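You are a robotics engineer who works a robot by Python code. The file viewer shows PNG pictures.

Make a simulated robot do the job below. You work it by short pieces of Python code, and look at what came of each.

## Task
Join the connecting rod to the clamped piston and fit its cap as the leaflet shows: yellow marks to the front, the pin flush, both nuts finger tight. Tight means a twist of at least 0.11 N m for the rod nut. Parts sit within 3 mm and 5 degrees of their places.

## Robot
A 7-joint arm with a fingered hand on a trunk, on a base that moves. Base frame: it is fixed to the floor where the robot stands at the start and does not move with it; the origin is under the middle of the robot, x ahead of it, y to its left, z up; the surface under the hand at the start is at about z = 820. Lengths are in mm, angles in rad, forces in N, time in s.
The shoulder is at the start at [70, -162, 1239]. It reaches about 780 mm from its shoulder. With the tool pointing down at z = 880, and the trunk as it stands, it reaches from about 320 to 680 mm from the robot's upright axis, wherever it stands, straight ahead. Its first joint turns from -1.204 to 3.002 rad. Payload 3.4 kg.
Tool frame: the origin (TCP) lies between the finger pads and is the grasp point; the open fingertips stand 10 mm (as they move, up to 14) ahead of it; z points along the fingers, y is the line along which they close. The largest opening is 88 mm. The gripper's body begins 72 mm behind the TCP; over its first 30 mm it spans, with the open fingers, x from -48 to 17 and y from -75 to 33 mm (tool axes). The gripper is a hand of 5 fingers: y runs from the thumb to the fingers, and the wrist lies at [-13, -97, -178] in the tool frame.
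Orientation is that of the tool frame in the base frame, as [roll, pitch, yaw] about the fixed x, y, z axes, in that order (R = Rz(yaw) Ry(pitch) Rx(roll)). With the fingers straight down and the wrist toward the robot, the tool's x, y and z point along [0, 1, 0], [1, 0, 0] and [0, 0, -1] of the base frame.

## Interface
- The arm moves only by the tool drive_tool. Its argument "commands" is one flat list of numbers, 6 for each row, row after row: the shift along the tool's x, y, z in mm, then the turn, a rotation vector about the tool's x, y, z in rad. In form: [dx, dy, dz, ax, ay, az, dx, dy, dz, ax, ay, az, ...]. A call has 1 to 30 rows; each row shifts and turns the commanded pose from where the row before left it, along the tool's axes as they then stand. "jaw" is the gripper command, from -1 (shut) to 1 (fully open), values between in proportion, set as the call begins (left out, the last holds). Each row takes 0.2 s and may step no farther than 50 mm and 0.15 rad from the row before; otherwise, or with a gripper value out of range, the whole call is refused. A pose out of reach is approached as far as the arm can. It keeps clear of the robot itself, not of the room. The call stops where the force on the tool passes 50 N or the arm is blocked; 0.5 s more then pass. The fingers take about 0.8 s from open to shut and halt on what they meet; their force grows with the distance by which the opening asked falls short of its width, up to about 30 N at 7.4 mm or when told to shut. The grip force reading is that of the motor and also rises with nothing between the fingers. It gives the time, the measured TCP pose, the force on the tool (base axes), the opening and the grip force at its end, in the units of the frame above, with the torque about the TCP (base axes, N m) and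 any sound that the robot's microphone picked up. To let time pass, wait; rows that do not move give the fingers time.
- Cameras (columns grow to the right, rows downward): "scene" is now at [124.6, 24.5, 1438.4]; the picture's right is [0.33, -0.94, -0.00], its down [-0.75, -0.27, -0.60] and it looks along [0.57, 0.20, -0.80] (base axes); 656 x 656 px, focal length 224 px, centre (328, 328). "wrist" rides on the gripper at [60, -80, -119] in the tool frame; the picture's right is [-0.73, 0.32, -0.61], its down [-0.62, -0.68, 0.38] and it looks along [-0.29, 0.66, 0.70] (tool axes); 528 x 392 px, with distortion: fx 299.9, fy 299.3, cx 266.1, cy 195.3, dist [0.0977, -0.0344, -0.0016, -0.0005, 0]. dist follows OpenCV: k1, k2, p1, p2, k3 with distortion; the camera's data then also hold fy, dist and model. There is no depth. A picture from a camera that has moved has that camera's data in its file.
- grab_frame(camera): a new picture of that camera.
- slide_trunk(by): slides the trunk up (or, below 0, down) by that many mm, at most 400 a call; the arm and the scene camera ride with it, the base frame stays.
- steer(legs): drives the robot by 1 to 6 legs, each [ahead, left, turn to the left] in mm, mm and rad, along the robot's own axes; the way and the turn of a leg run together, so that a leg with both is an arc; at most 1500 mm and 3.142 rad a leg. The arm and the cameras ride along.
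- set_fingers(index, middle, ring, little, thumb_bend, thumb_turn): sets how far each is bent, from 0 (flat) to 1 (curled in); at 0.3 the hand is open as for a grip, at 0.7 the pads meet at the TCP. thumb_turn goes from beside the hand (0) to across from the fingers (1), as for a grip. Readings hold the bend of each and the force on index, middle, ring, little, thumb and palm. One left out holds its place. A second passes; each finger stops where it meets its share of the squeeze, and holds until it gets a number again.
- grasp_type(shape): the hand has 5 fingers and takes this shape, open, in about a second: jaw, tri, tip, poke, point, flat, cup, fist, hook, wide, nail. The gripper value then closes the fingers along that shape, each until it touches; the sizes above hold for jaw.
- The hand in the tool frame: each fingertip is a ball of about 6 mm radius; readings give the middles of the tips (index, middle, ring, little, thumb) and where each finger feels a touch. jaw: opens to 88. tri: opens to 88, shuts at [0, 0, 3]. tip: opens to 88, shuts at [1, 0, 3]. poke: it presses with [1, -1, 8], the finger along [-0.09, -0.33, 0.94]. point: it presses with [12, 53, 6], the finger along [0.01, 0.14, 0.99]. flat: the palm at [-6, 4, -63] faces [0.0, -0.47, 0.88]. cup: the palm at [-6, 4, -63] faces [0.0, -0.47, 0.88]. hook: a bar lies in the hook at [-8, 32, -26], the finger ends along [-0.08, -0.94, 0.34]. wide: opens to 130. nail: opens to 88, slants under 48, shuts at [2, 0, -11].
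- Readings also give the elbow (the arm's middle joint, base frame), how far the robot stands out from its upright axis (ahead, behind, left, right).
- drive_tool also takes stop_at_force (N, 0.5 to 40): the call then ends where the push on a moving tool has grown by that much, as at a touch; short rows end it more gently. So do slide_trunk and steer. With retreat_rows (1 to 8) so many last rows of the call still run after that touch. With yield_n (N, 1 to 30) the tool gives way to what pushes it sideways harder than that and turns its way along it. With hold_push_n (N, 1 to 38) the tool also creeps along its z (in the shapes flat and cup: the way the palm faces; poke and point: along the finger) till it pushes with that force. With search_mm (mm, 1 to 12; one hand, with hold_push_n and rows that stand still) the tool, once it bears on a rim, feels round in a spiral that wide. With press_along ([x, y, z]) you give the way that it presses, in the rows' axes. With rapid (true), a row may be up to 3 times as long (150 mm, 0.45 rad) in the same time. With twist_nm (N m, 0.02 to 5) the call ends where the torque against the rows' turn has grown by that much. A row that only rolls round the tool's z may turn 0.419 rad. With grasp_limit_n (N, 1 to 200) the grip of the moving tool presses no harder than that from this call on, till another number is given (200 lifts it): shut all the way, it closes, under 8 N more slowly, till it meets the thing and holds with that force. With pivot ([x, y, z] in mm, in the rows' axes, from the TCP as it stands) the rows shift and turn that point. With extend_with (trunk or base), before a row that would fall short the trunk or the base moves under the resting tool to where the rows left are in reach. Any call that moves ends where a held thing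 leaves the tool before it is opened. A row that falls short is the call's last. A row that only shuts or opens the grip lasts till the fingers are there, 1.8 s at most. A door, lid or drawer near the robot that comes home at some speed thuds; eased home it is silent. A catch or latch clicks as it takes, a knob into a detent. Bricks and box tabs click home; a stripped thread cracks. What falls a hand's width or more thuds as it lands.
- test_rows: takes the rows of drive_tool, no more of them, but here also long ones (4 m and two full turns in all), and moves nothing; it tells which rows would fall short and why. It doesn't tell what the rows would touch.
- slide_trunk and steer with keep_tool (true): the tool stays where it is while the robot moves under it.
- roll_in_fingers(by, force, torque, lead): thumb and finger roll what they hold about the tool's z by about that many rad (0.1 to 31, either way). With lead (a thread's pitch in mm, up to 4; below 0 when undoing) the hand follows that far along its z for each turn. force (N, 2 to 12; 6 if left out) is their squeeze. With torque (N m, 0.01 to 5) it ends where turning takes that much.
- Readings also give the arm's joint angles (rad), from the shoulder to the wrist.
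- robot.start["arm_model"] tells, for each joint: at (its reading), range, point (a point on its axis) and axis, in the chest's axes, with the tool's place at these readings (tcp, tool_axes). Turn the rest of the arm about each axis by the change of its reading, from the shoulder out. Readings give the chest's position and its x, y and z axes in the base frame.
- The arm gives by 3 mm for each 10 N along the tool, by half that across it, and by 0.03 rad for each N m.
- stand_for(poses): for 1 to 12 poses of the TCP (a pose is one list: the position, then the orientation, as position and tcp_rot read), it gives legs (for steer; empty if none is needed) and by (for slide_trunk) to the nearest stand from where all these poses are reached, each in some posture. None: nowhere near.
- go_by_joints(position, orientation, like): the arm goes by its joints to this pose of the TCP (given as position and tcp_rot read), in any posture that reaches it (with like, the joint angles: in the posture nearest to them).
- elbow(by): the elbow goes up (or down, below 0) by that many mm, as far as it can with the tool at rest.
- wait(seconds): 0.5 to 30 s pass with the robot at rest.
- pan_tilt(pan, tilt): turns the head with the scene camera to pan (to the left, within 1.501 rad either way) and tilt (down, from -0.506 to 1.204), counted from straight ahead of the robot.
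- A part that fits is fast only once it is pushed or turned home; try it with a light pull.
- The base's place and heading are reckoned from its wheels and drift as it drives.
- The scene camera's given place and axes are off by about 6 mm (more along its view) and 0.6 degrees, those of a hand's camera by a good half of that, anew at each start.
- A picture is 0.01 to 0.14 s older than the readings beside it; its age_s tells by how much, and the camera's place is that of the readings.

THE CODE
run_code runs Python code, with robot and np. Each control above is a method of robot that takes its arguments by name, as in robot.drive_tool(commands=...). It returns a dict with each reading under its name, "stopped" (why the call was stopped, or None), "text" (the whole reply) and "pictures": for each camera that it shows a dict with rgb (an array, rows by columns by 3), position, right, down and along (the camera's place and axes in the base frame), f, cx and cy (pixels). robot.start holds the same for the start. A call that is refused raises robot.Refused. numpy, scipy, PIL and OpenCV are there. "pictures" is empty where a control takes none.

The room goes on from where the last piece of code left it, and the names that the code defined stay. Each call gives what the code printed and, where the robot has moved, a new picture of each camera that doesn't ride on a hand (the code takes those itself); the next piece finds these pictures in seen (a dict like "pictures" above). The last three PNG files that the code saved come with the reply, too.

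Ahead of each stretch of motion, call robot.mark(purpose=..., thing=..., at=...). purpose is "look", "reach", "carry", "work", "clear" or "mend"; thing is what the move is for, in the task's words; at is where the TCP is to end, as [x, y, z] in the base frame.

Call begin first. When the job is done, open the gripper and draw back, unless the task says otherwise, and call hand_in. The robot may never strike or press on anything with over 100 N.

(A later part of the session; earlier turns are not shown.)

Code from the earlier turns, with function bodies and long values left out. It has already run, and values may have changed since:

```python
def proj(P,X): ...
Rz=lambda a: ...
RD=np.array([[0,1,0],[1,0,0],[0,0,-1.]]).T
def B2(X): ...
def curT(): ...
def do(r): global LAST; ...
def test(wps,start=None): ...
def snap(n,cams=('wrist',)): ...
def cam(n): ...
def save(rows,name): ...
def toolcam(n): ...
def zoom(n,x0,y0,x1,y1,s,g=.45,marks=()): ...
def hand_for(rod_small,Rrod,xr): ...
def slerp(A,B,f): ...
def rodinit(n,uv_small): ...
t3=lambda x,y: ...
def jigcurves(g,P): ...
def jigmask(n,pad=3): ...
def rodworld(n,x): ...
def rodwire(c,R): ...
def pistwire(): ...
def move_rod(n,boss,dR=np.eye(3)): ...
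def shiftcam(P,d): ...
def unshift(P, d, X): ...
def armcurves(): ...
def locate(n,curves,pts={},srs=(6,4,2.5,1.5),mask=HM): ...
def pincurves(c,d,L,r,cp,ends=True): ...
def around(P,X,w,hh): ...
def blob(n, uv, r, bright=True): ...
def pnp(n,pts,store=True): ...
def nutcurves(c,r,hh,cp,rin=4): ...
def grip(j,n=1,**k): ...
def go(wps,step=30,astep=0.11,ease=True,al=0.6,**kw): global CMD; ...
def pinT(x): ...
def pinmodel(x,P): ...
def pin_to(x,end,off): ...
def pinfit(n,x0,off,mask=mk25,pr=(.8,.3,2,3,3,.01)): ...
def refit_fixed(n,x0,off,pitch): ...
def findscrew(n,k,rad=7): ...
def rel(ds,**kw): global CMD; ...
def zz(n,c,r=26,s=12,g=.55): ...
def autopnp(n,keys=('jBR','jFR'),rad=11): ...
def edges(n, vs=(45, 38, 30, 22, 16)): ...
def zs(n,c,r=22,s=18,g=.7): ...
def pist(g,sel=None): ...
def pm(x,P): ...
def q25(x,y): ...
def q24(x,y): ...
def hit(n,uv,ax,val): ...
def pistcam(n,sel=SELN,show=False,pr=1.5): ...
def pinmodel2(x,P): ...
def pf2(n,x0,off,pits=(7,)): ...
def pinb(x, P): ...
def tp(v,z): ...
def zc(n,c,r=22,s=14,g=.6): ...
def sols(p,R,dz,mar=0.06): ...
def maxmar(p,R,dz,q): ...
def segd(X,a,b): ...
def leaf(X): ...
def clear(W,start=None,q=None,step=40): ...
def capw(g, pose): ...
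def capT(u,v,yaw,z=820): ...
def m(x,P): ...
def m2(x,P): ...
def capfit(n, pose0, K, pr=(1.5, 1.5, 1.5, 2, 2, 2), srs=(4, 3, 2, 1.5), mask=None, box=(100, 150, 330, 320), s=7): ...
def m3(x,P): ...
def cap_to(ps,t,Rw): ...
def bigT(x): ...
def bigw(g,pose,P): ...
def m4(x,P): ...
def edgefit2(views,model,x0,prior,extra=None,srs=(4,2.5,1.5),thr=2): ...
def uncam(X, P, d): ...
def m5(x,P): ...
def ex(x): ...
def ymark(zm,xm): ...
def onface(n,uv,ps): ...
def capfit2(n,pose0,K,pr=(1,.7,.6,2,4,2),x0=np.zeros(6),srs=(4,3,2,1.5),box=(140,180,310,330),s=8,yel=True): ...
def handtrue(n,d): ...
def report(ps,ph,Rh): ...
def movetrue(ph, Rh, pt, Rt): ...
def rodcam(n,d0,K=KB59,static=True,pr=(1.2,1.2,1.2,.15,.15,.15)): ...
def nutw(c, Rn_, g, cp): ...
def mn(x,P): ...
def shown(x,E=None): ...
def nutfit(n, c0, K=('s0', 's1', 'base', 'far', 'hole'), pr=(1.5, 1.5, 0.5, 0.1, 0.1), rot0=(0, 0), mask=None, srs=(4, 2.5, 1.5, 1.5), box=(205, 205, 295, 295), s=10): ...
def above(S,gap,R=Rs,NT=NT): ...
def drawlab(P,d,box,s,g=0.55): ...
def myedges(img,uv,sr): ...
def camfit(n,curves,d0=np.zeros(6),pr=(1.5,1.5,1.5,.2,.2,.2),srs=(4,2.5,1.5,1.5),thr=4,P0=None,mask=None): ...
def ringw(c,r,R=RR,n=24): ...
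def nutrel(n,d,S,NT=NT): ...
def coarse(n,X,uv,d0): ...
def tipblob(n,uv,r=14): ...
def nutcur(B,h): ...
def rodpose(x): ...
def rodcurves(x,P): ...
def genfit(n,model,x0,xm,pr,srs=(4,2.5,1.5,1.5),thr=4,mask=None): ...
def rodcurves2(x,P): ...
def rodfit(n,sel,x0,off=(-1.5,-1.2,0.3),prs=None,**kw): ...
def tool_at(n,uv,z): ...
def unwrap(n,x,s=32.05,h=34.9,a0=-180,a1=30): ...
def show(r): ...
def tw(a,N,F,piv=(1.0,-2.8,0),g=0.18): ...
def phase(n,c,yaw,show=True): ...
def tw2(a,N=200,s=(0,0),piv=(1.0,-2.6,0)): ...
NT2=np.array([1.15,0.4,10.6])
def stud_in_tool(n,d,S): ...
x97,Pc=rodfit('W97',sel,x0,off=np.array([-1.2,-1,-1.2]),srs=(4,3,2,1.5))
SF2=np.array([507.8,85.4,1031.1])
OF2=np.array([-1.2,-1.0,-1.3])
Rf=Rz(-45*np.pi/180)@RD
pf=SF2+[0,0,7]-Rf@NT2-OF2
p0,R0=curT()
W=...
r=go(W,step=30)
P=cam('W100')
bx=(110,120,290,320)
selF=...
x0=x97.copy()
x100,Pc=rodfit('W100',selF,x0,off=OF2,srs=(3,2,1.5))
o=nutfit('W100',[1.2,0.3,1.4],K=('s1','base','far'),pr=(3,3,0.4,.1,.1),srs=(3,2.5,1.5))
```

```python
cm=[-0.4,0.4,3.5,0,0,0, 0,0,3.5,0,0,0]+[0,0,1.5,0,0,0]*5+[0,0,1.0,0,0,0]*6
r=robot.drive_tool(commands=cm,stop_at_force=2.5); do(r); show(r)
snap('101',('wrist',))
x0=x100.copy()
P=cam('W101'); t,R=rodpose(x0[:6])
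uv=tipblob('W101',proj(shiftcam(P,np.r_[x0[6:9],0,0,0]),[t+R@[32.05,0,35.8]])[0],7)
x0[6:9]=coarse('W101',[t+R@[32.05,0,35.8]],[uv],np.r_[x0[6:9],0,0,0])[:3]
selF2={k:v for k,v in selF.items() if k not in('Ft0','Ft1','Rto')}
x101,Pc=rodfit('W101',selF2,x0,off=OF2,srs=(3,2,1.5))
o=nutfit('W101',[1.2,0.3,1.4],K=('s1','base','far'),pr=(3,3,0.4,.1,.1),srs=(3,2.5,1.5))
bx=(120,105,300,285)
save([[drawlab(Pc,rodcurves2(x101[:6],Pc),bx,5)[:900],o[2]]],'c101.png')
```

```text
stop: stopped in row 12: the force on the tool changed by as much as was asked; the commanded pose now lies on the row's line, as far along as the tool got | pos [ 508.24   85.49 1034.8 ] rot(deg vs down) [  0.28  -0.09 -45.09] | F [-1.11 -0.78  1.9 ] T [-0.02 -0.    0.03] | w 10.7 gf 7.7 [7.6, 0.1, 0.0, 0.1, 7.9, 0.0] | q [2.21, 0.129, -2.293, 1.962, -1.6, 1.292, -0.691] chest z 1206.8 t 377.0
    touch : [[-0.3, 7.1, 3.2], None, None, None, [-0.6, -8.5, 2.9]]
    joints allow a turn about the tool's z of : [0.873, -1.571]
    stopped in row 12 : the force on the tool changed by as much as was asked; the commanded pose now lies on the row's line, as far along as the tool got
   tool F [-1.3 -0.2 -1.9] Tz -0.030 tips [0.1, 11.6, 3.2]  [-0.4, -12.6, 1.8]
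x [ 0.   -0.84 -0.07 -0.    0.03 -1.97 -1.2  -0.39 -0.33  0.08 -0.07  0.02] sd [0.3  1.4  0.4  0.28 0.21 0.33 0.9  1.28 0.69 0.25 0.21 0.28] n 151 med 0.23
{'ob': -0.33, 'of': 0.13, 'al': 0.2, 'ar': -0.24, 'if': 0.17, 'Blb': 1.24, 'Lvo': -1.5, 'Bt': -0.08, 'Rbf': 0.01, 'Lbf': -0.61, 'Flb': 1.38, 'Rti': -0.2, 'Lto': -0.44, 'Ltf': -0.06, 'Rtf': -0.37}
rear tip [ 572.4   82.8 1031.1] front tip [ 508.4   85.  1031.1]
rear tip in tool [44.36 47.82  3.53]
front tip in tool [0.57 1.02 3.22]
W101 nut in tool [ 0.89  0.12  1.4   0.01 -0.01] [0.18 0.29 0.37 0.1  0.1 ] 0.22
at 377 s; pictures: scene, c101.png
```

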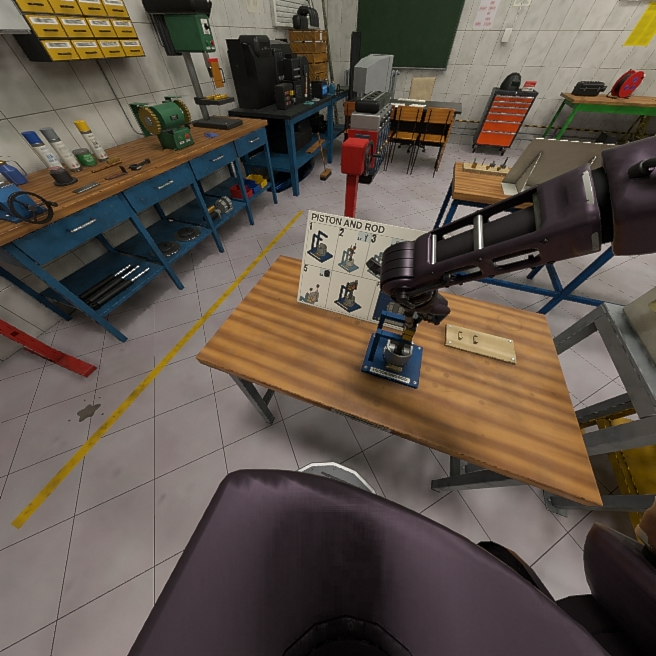

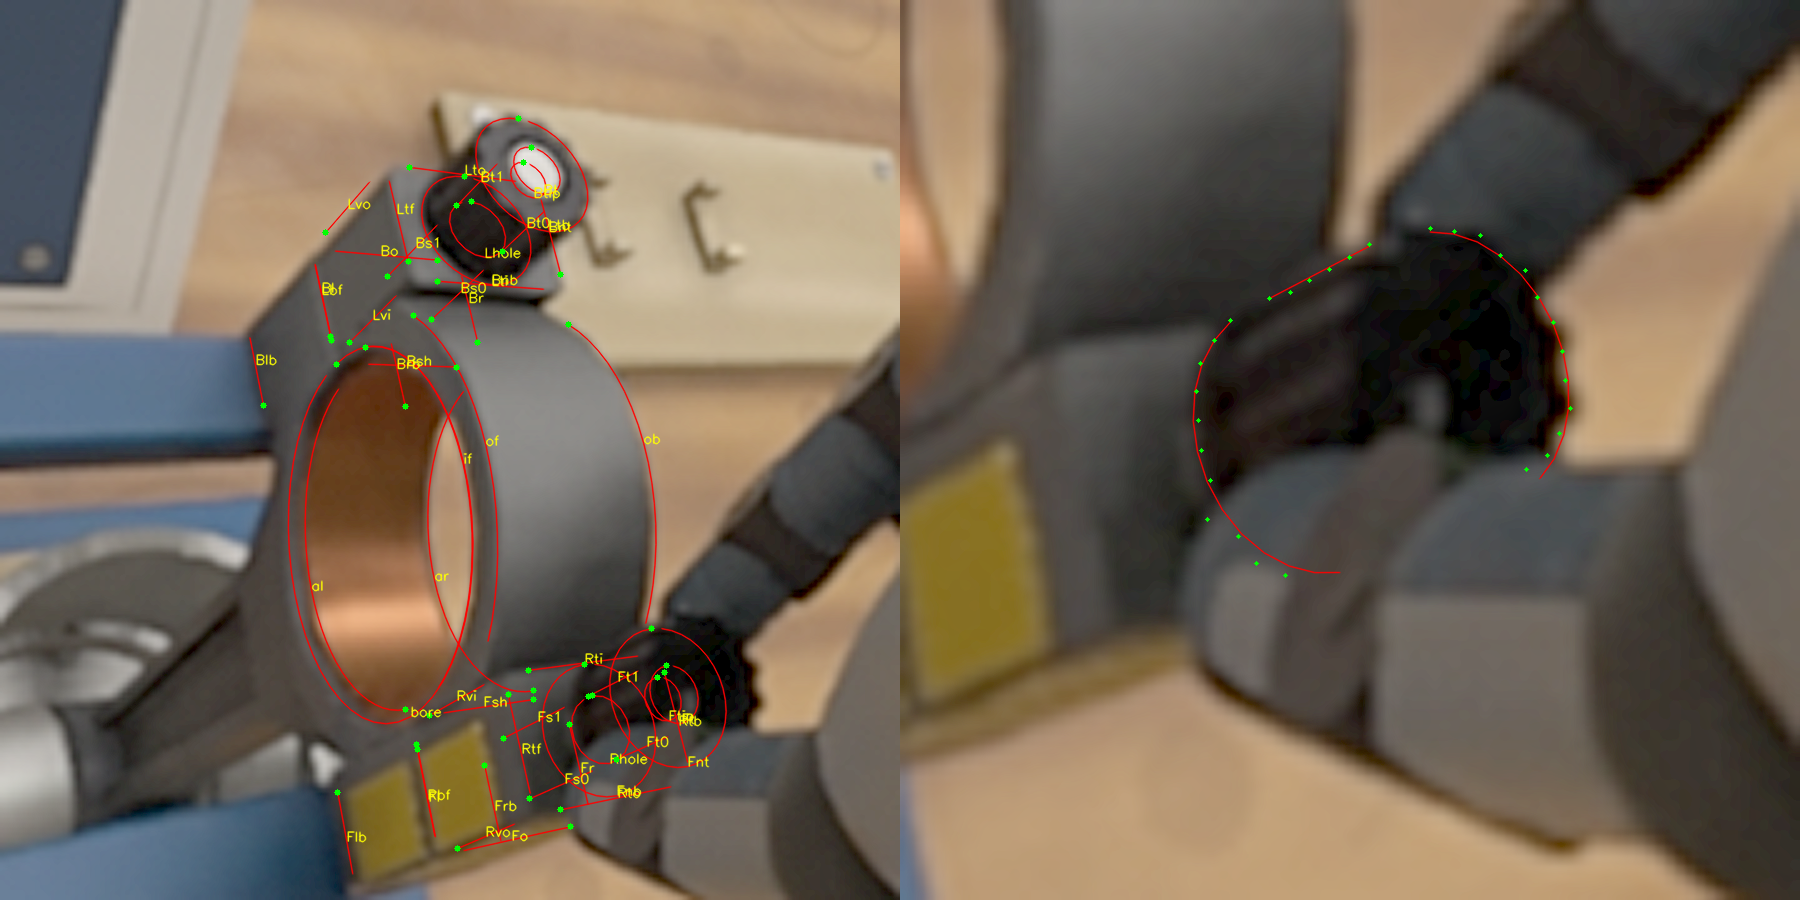

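```python
robot.mark(purpose='work',thing='rod nut',at=B2(curT()[0]-[0,0,6.5]).tolist())
r=robot.roll_in_fingers(by=22,force=6,torque=0.025,lead=1.25)
do(r); show(r)
snap('102',('wrist',))
save([[zoom('W101',200,200,300,300,9),zoom('W102',200,200,300,300,9)]],'c102.png')
```

```text
stop: None | pos [ 508.61   84.41 1030.1 ] rot(deg vs down) [  0.31  -0.03 -45.03] | F [-0.54 -0.03  0.5 ] T [ 0.01  0.02 -0.01] | w 19.2 gf 0.1 [0.3, 0.0, 0.1, 0.0, 0.0, 0.1] | q [2.201, 0.127, -2.297, 1.962, -1.609, 1.29, -0.682] chest z 1206.8 t 434.4
    fingers rolled : 21.974
    strokes : 29
   tool F [-0.4 -0.4 -0.5] Tz 0.010 tips [3.9, 13.6, 2.8]  [-3.8, -15.8, 2.2]
at 434 s; pictures: scene, c102.png
```

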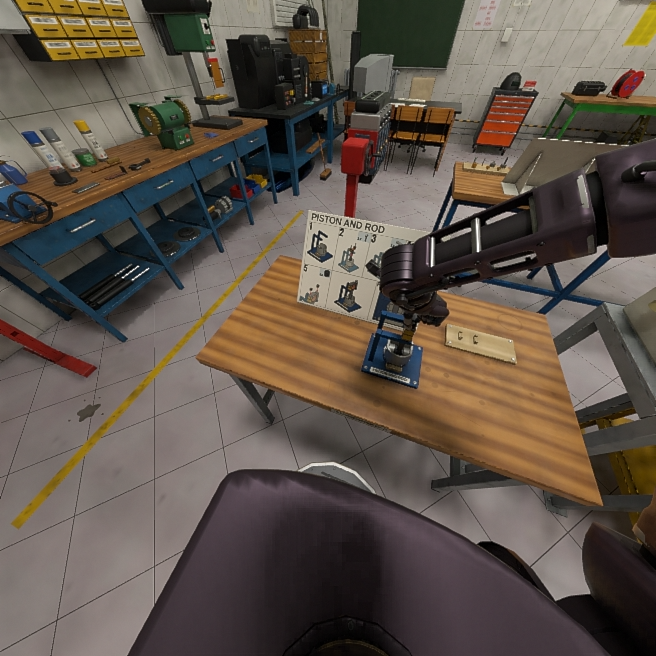

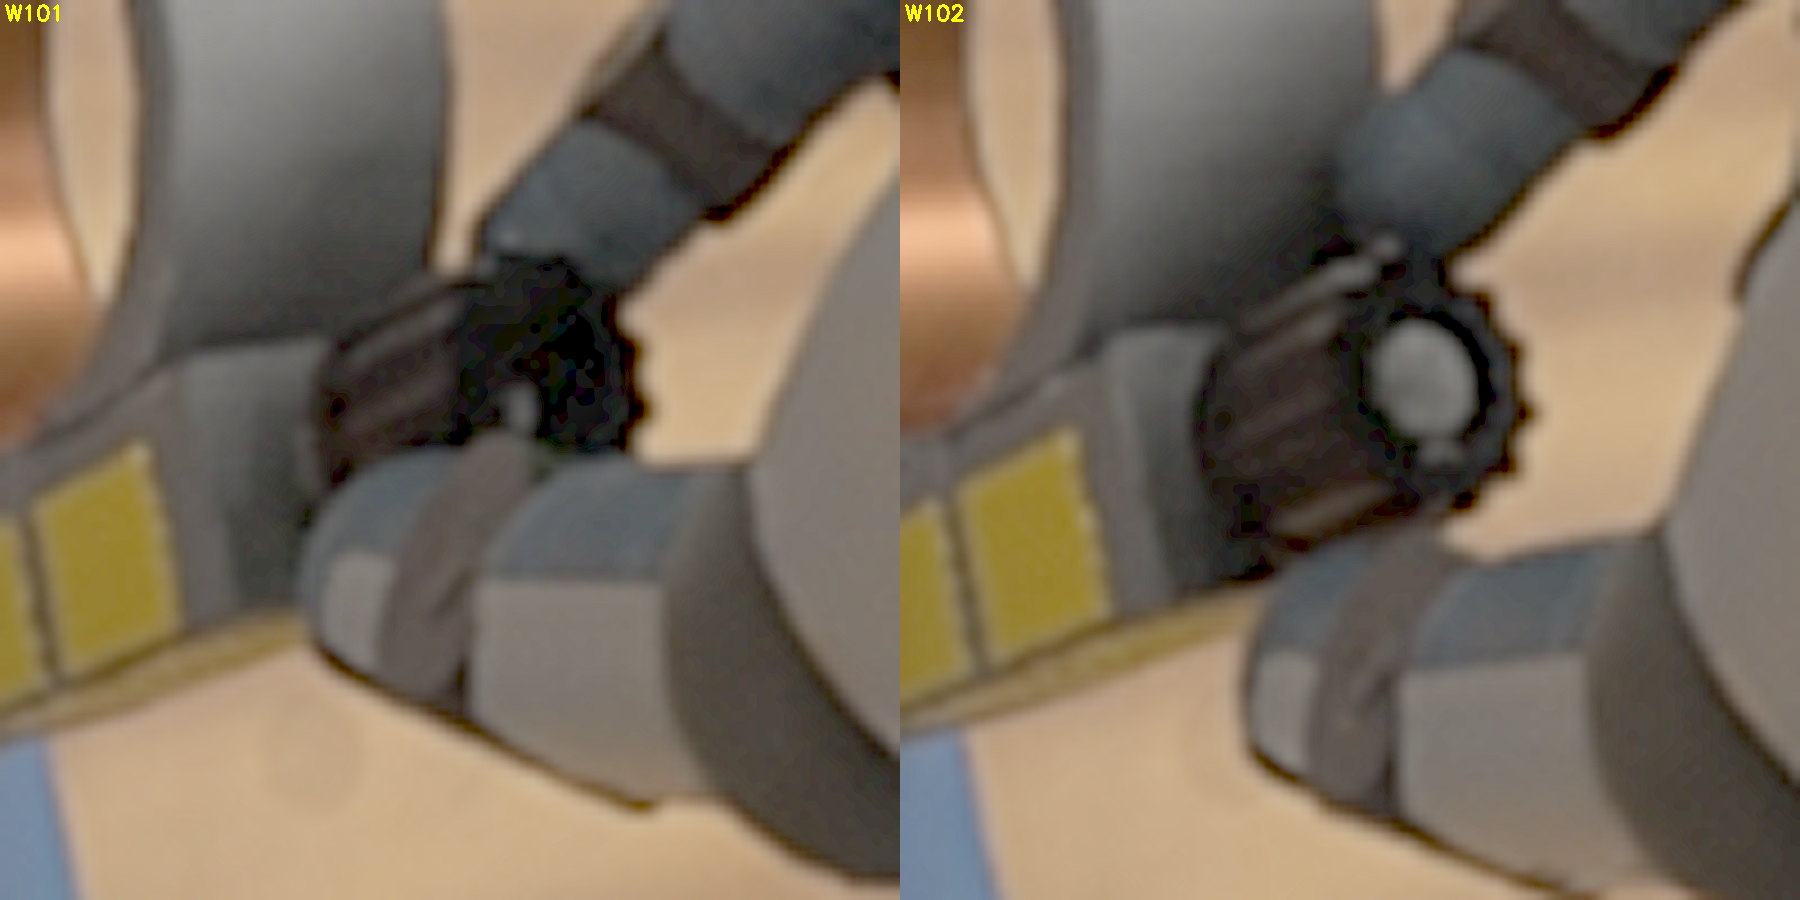

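```python
def protrude(n,c0,K=('s1','base','far')):
    o=nutfit(n,c0,K=K,pr=(3,3,0.4,.1,.1),srs=(3,2.5,1.5)); c=o[0][:3]; Pt=toolcam(n)
    a=np.linspace(0,2*np.pi,24,endpoint=False)
    def model(x): return {'t':proj(Pt,np.c_[c[0]+x[1]+x[3]*np.cos(a),c[1]+x[2]+x[3]*np.sin(a),0*a+c[2]-4.5-x[0]])}
    x=genfit(n,model,[0.3,0,0,3.15],[0.3,0,0,3.15],[3,.1,.1,.2],srs=(2,1.5,1.2)); return c,x[0],o[2]
for n,c0 in (('W72',[1,-0.35,2.9]),('W87',[0.73,-2.14,1.15]),('W92',[0.28,-2.88,0.6]),('W85',[0.82,-0.08,1.07]),('W102',[2,-1,2.5])):
    c,p,im=protrude(n,c0); print(n,'protrudes %.2f'%p)
x0=x101.copy(); P=cam('W102'); t,R=rodpose(x0[:6])
uv=tipblob('W102',proj(shiftcam(P,np.r_[x0[6:9],0,0,0]),[t+R@[32.05,0,35.8]])[0],7)
x0[6:9]=coarse('W102',[t+R@[32.05,0,35.8]],[uv],np.r_[x0[6:9],0,0,0])[:3]
x102,Pc=rodfit('W102',{**selF2,'Ft':(0,24)},x0,off=OF2,srs=(3,2,1.5))
save([[drawlab(Pc,rodcurves2(x102[:6],Pc),bx,5)[:900],im]],'c102b.png')
```

```text
W72 nut in tool [ 1.06 -0.35  2.85 -0.    0.  ] [0.17 0.26 0.35 0.1  0.1 ] 0.15
x [-0.28  0.14  0.07  3.13] sd [0.21 0.12 0.12 0.06] n 24 med 0.11
{'t': -0.0}
W72 protrudes -0.28
W87 nut in tool [ 0.71 -2.13  1.12 -0.    0.01] [0.17 0.26 0.35 0.1  0.1 ] 0.17
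x [-0.16  0.02  0.01  3.66] sd [0.19 0.09 0.09 0.09] n 23 med 0.44
{'t': -0.0}
W87 protrudes -0.16
W92 nut in tool [ 0.21 -2.81  0.59 -0.    0.01] [0.18 0.27 0.36 0.1  0.1 ] 0.13
x [0.68 0.02 0.02 3.16] sd [0.19 0.09 0.09 0.08] n 18 med 0.13
{'t': 0.02}
W92 protrudes 0.68
W85 nut in tool [ 0.73 -0.07  1.1  -0.01  0.01] [0.18 0.27 0.36 0.1  0.1 ] 0.3
x [ 0.6  -0.07 -0.04  3.15] sd [0.18 0.09 0.1  0.06] n 24 med 0.11
{'t': -0.0}
W85 protrudes 0.60
W102 nut in tool [ 1.7  -0.    2.34 -0.    0.  ] [0.18 0.26 0.36 0.1  0.1 ] 0.37
x [-0.54 -0.23 -0.08  3.18] sd [0.24 0.14 0.14 0.07] n 24 med 0.2
{'t': 0.0}
W102 protrudes -0.54
x [ 0.01 -1.2  -0.08 -0.2   0.01 -1.93 -1.31 -0.17 -0.12  0.11 -0.02  0.02] sd [0.3  1.59 0.41 0.29 0.19 0.31 0.89 1.43 0.69 0.28 0.19 0.28] n 174 med 0.23
{'ob': -0.18, 'of': 0.08, 'al': 0.03, 'ar': -0.07, 'if': 0.19, 'Blb': 1.1, 'Bt': -0.01, 'Rbf': 0.31, 'Lbf': 0.19, 'Rti': -0.13, 'Lto': 0.32, 'Ltf': -0.11, 'Rtf': 0.15, 'Ft': -0.04}
rear tip [ 572.4   83.  1031.1] front tip [ 508.3   85.1 1031.1]
rear tip in tool [44.91 47.   -1.14]
front tip in tool [ 1.13  0.18 -1.32]
at 434 s; pictures: c102b.png
```

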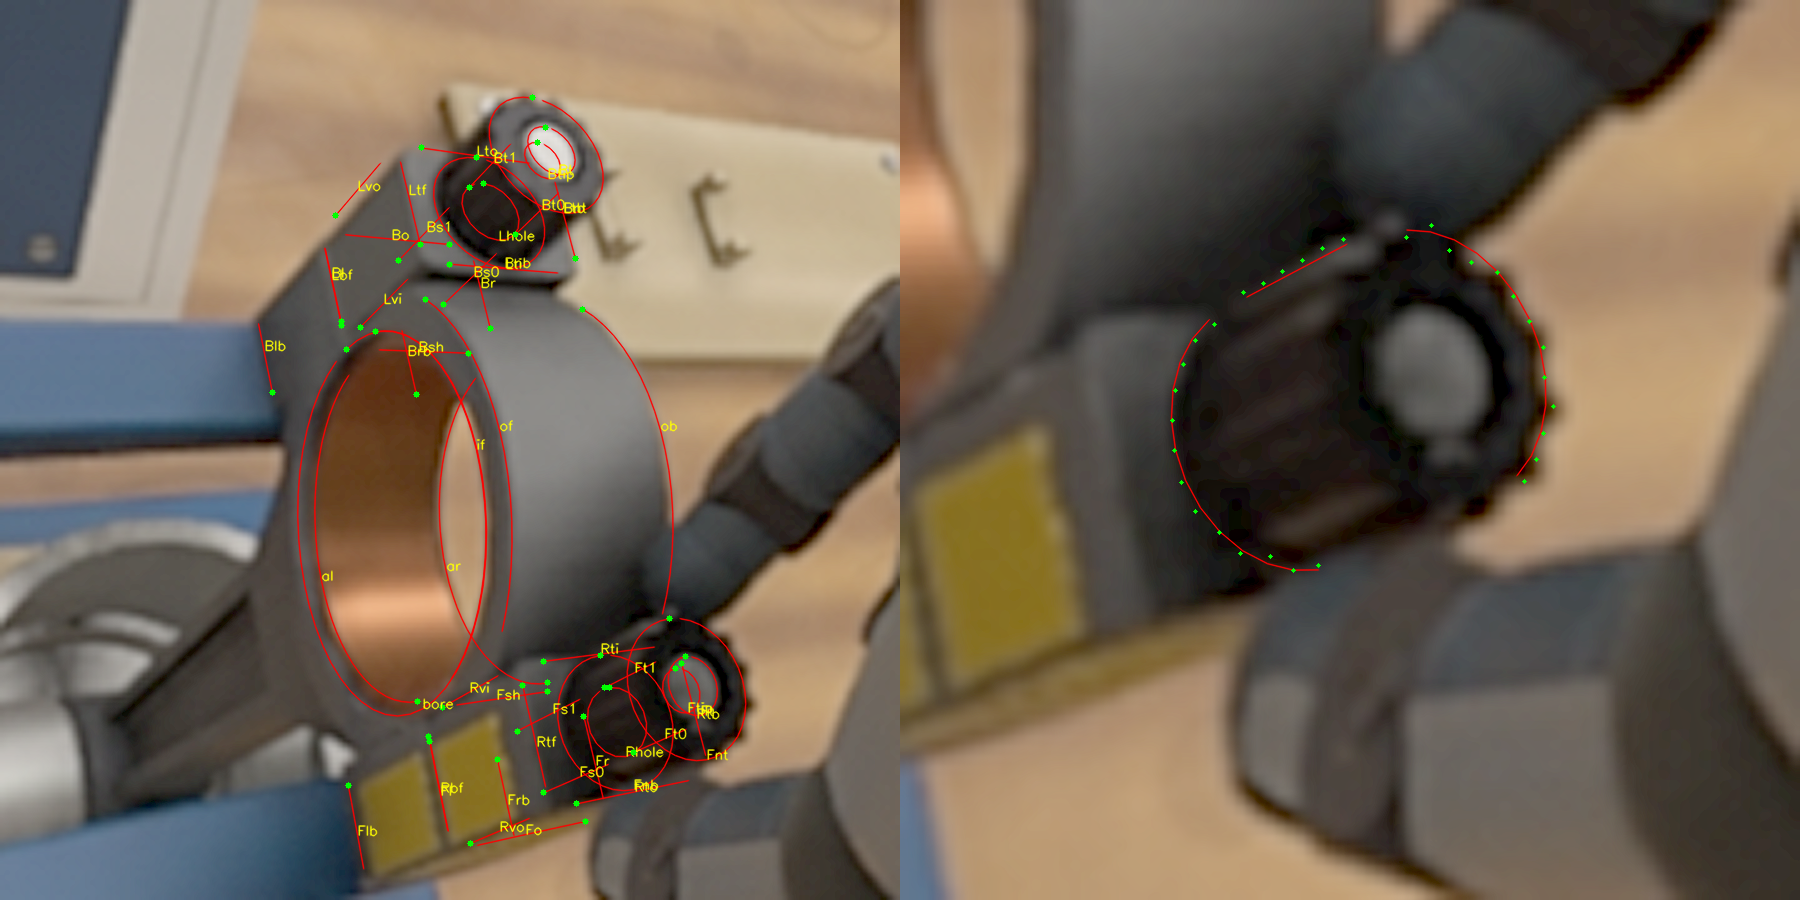

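```python
r=robot.roll_in_fingers(by=6.0,force=8,torque=0.025,lead=0.8)
do(r); show(r)
snap('103',('wrist',))
save([[zoom('W102',200,200,300,300,9),zoom('W103',200,200,300,300,9)]],'c103.png')
c,p,im=protrude('W103',[1.7,0,2.8]); print(p)
```

```text
stop: the twist at the wrist rose to the torque asked for | pos [ 508.02   84.83 1029.5 ] rot(deg vs down) [  0.31  -0.03 -45.03] | F [ 0.19 -0.38  0.1 ] T [-0.02 -0.03  0.  ] | w 19.6 gf 0.1 [0.1, 0.0, 0.0, 0.0, 0.0, 0.0] | q [2.199, 0.126, -2.299, 1.962, -1.611, 1.288, -0.681] chest z 1206.8 t 449.6
    mean force : [-0.12, -0.41, 0.15]
    fingers rolled : 5.044
    strokes : 6
   tool F [-0.1  0.4 -0.1] Tz -0.000 tips [0.3, 15.8, 3.1]  [-0.3, -16.6, 2.4]
W103 nut in tool [ 1.11  0.14  2.77 -0.    0.  ] [0.18 0.27 0.36 0.1  0.1 ] 0.22
x [ 0.59 -0.07 -0.04  3.15] sd [0.19 0.09 0.1  0.07] n 20 med 0.1
{'t': 0.01}
0.5930344598812755
at 450 s; pictures: scene, c103.png
```

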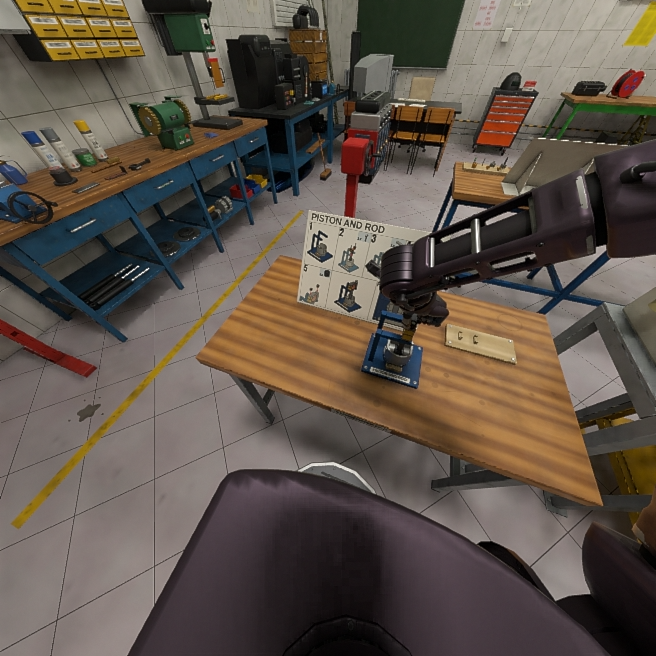

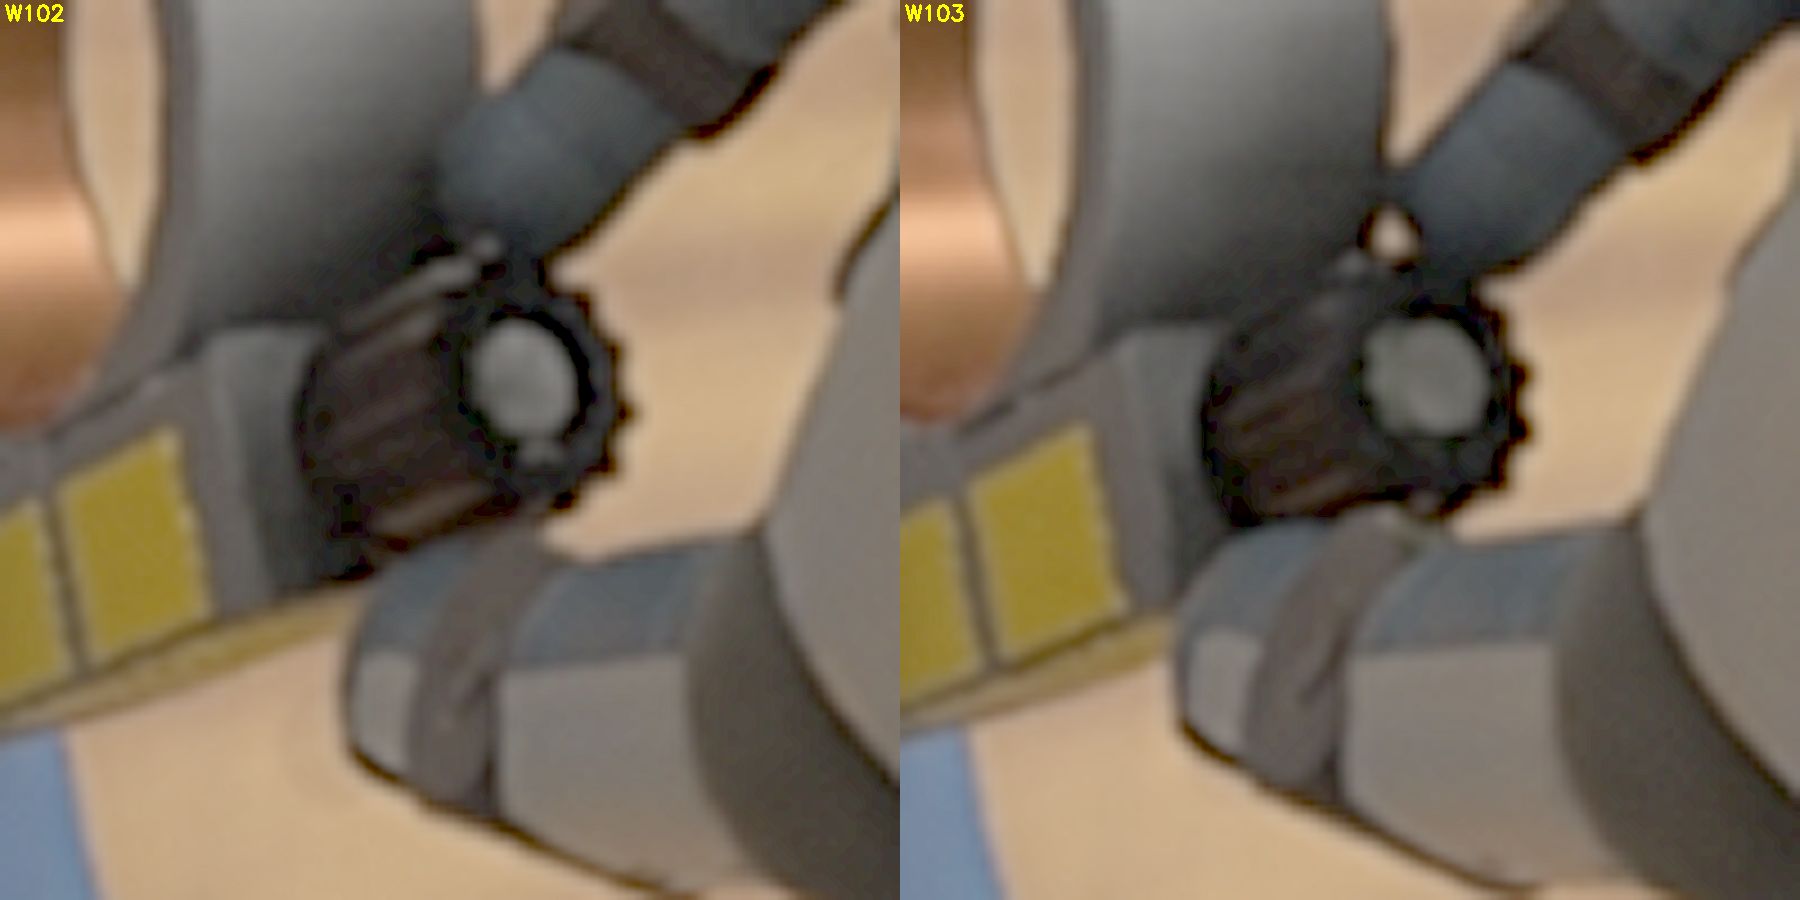

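```python
r=robot.drive_tool(commands=[-0.5,0.5,0.6,0,0,0, 0,0,0.7,0,0,0]+[0]*12,jaw=-1,grasp_limit_n=12); do(r); show(r)
snap('104',('wrist',))
o=nutfit('W104',[1.6,-0.5,1.5],K=('s1','base','far','hole'),pr=(3,3,0.5,.1,.1),srs=(4,2.5,1.5))
save([[zoom('W93',200,200,300,300,9),zoom('W104',200,200,300,300,9)]],'c104.png')
```

```text
stop: None | pos [ 508.45   83.94 1029.  ] rot(deg vs down) [  0.31  -0.03 -45.03] | F [-2.4   0.39 -0.2 ] T [0.05 0.02 0.  ] | w 10.2 gf 12.1 [10.4, 0.0, 0.0, 0.0, 12.2, 0.0] | q [2.197, 0.129, -2.302, 1.965, -1.616, 1.286, -0.679] chest z 1206.6 t 451.1
    mean force : [-2.26, -0.47, -0.01]
    touch : [[0.8, 7.1, 2.4], None, None, None, [-0.1, -9.1, 2.8]]
    joints allow a turn about the tool's z of : [0.873, -1.571]
   tool F [-1.4 -2.   0.2] Tz 0.000 tips [0.4, 11.2, 2.5]  [-1.4, -11.9, 3.0]
W104 nut in tool [ 2.56 -0.43  1.32 -0.01 -0.02] [0.2  0.29 0.41 0.1  0.1 ] 0.33
at 451 s; pictures: scene, c104.png
```

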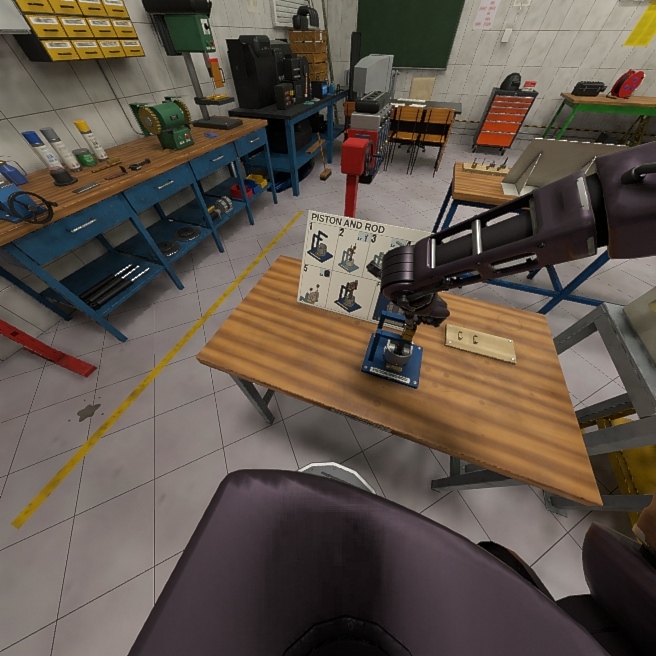

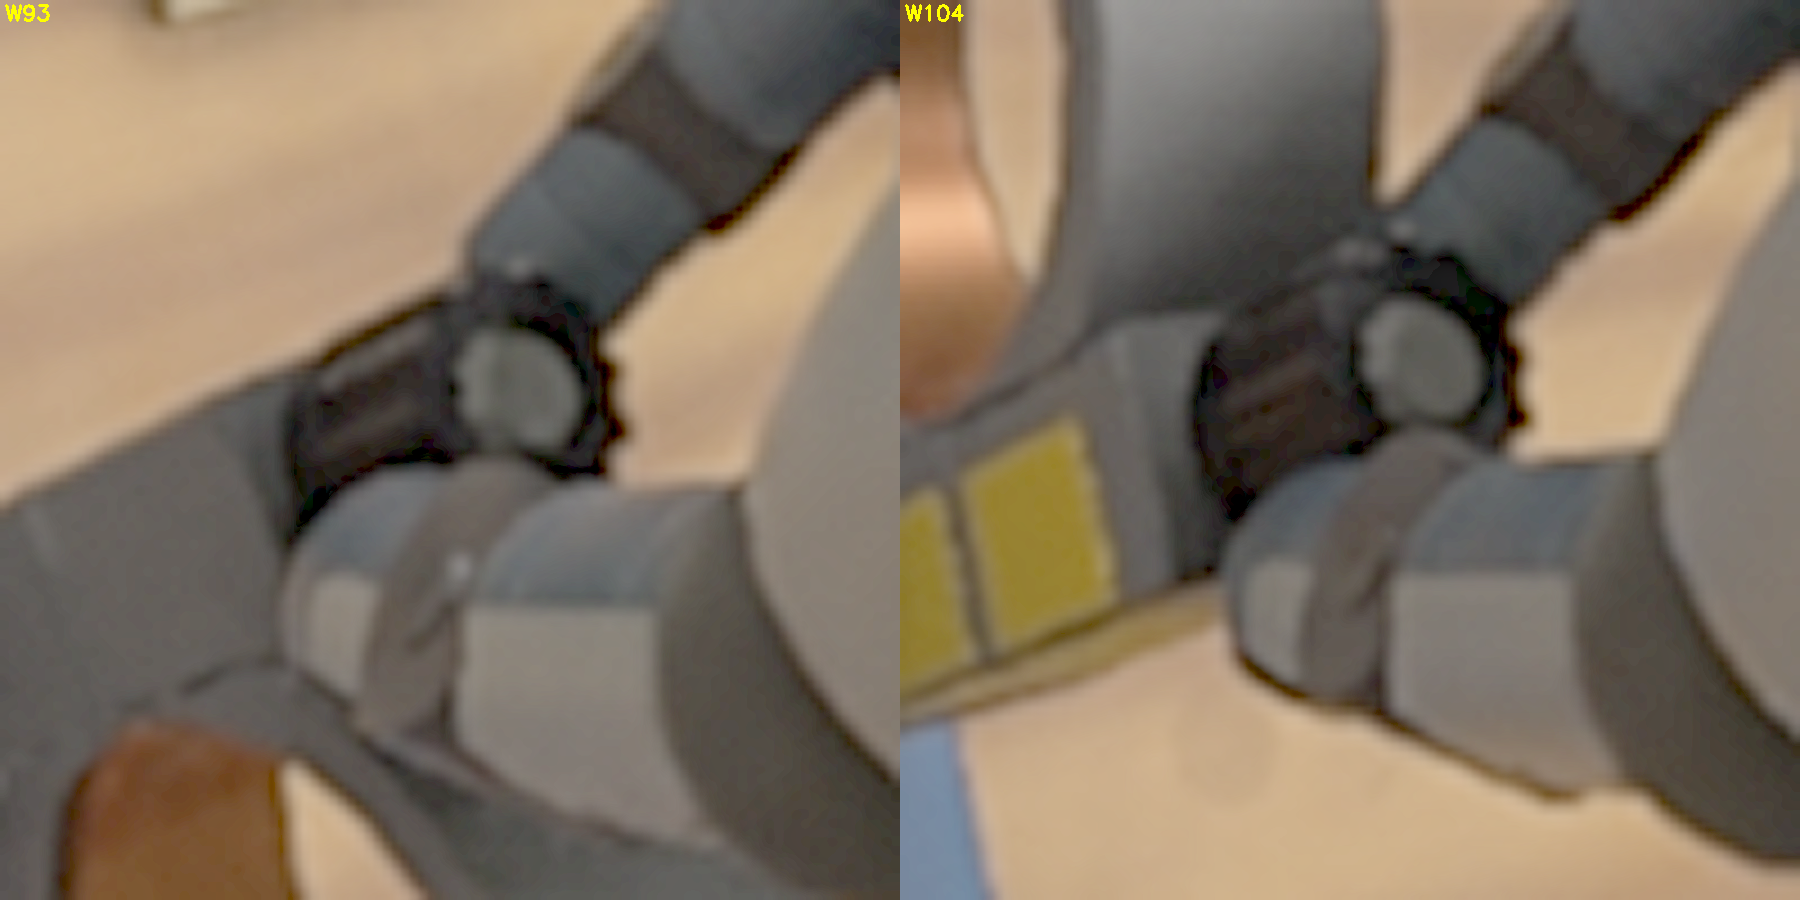

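```python
r=robot.drive_tool(commands=[0,0,0,0,0,0, 1.4,0,0,0,0,0],jaw=-0.58); do(r); show(r)
r=robot.drive_tool(commands=[0]*6,jaw=-1,grasp_limit_n=12); do(r); show(r)
snap('105',('wrist',))
o=nutfit('W105',[1.4,-0.5,1.5],K=('s1','base','far','hole'),pr=(3,3,0.5,.1,.1),srs=(4,2.5,1.5))
save([[zoom('W93',200,200,300,300,9),zoom('W105',200,200,300,300,9)]],'c105.png')
```

```text
stop: None | pos [ 510.16   84.31 1027.7 ] rot(deg vs down) [  0.28  -0.09 -45.09] | F [-0.63  0.    3.  ] T [-0.02 -0.02  0.02] | w 16.5 gf 0.0 [2.1, 0.0, 0.0, 0.1, 0.1, 0.0] | q [2.194, 0.126, -2.3, 1.957, -1.616, 1.286, -0.681] chest z 1206.6 t 453.3
    touch : [[3.1, 13.9, 10.5], None, None, None, None]
    joints allow a turn about the tool's z of : [0.873, -1.571]
   tool F [-0.4 -0.5 -3. ] Tz -0.020 tips [0.1, 12.3, 2.7]  [-2.0, -15.4, 2.6]
stop: None | pos [ 510.58   85.54 1027.  ] rot(deg vs down) [  0.28  -0.09 -45.03] | F [0.73 0.91 0.9 ] T [ 0.01 -0.03  0.04] | w 9.7 gf 5.8 [4.7, 0.0, 0.0, 0.0, 4.2, 0.1] | q [2.192, 0.124, -2.302, 1.955, -1.618, 1.286, -0.681] chest z 1206.9 t 454.4
    mean force : [-0.54, 0.26, 1.84]
    touch : [[-0.5, 6.7, 2.1], None, None, None, [0.2, -7.8, 1.1]]
    joints allow a turn about the tool's z of : [0.873, -1.571]
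   tool F [ 1.2 -0.1 -0.9] Tz -0.040 tips [1.6, 8.4, 3.0]  [0.0, -9.5, 1.9]
W105 nut in tool [1.04 0.21 1.53 0.01 0.01] [0.22 0.31 0.43 0.1  0.1 ] 0.45
at 454 s; pictures: scene, c105.png
```

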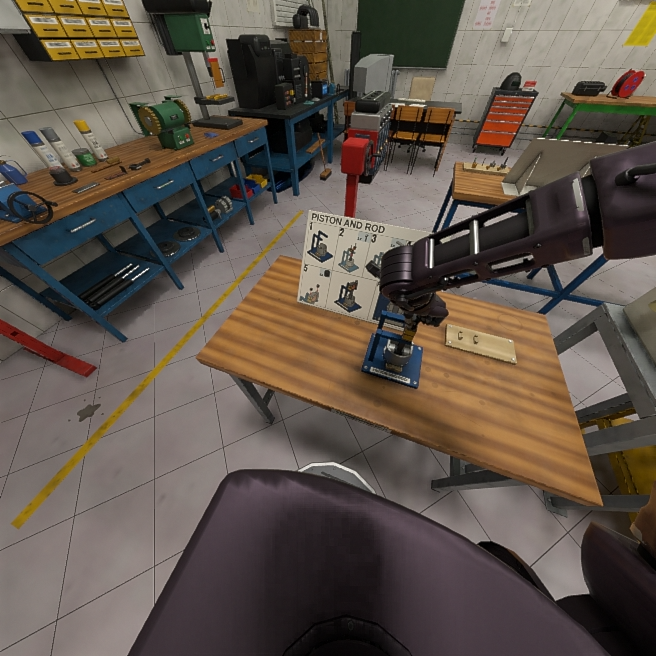

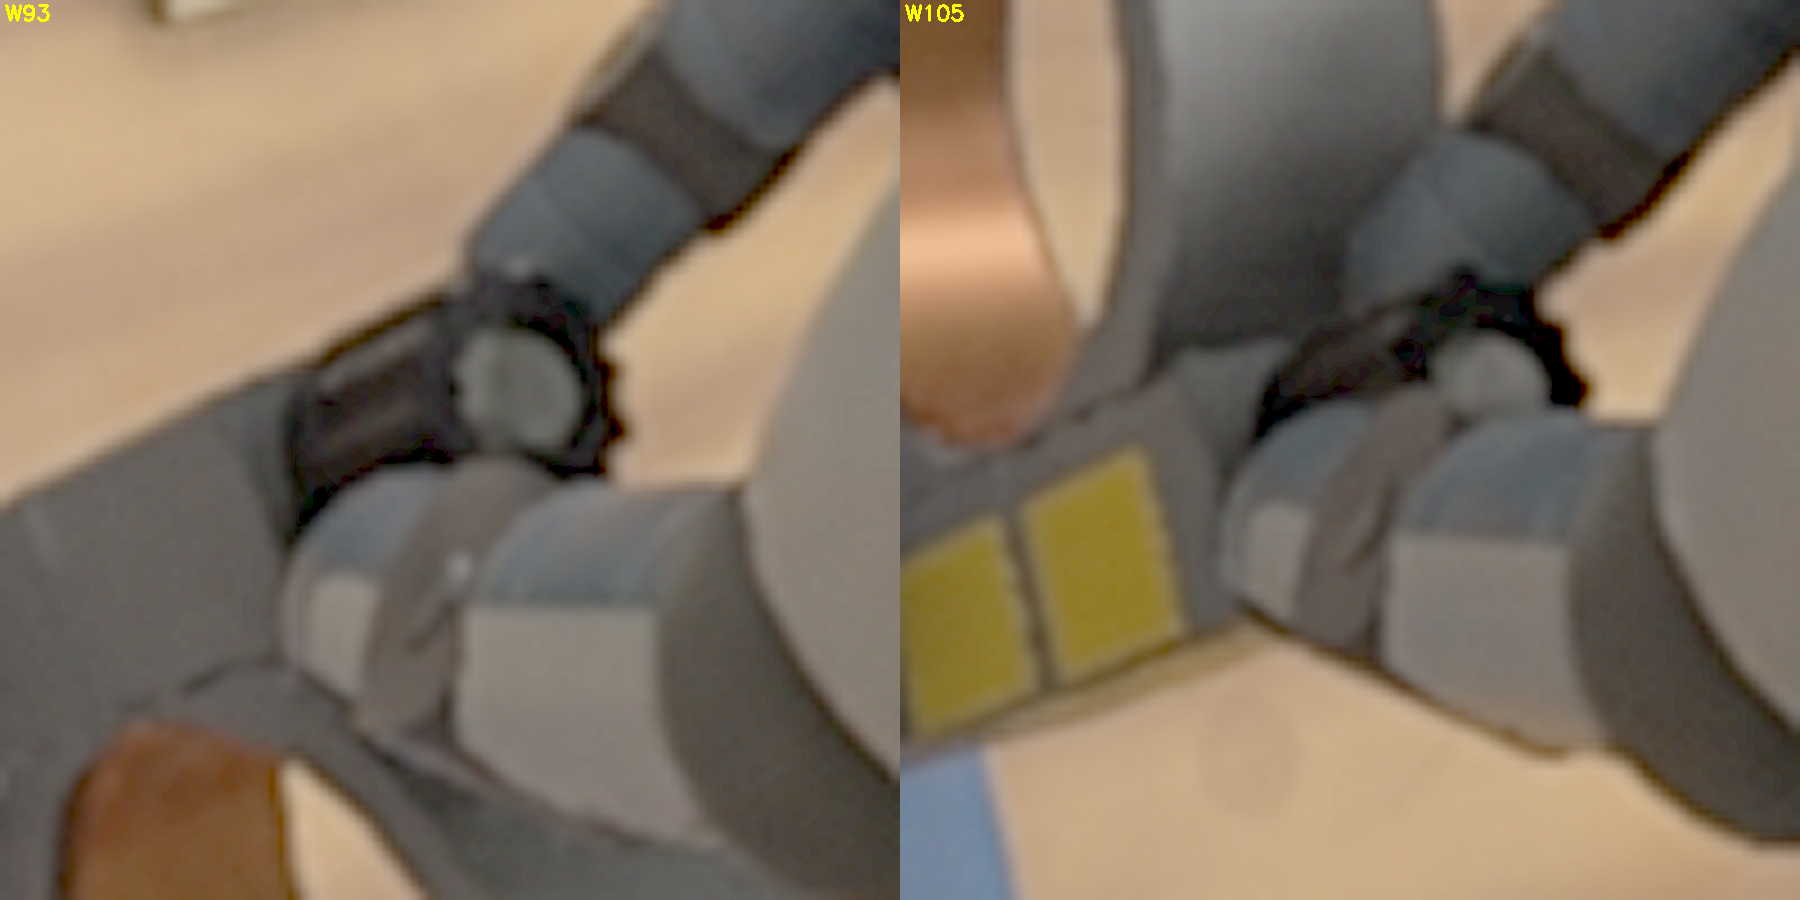

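```python
r=robot.wait(seconds=0.5); do(r); show(r)
snap('106',('wrist',))
c=tool_at('W106',[265.6,242.2],-5.3); print(c)
o=nutfit('W106',c+[0,0,5.1],K=('s1','far','hole'),pr=(3,3,1.0,.1,.1),srs=(3,2.5,1.5))
x0=x102.copy(); P=cam('W106'); t,R=rodpose(x0[:6])
uv=tipblob('W106',proj(shiftcam(P,np.r_[x0[6:9],0,0,0]),[t+R@[32.05,0,35.8]])[0],9)
x0[6:9]=coarse('W106',[t+R@[32.05,0,35.8]],[uv],np.r_[x0[6:9],0,0,0])[:3]
x106,Pc=rodfit('W106',selF2,x0,off=OF2,srs=(4,3,2,1.5))
save([[drawlab(Pc,rodcurves2(x106[:6],Pc),bx,5)[:900],zoom('W106',200,200,300,300,9)]],'c106.png')
```

```text
stop: None | pos [ 510.67   85.19 1027.  ] rot(deg vs down) [  0.31  -0.03 -45.09] | F [0.83 1.83 1.2 ] T [0.   0.03 0.03] | w 8.9 gf 5.2 [3.5, 0.0, 0.0, 0.0, 3.7, 0.0] | q [2.192, 0.126, -2.302, 1.955, -1.618, 1.286, -0.681] chest z 1206.8 t 454.9
    mean force : [-0.09, 1.81, 0.89]
    touch : [[-0.2, 7.5, 4.5], None, None, None, [-0.1, -7.5, 1.9]]
   tool F [ 1.9 -0.7 -1.2] Tz -0.030 tips [1.6, 8.4, 3.0]  [1.0, -9.3, 2.1]
[-0.98 -0.   -5.3 ]
W106 nut in tool [-3.02  0.35 -0.83  0.    0.02] [0.48 0.69 0.85 0.1  0.1 ] 0.34
x [-0.01 -1.12 -0.06  0.5  -0.01  0.95 -1.06 -0.21 -0.52  0.11 -0.05 -0.01] sd [0.3  1.54 0.4  0.29 0.21 0.34 0.89 1.39 0.66 0.27 0.21 0.28] n 148 med 0.24
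{'ob': -0.23, 'of': 0.07, 'al': -0.05, 'ar': -0.09, 'if': 0.18, 'Blb': 0.86, 'Bt': -0.08, 'Rbf': -0.01, 'Lbf': 0.27, 'Flb': 1.59, 'Rti': 0.09, 'Lto': 0.27, 'Ltf': -0.07, 'Rtf': -0.61}
rear tip [ 572.3   82.7 1031.1] front tip [ 508.2   81.6 1031.1]
rear tip in tool [42.6  45.97 -4.64]
front tip in tool [-3.55  1.48 -4.84]
at 455 s; pictures: scene, c106.png
```

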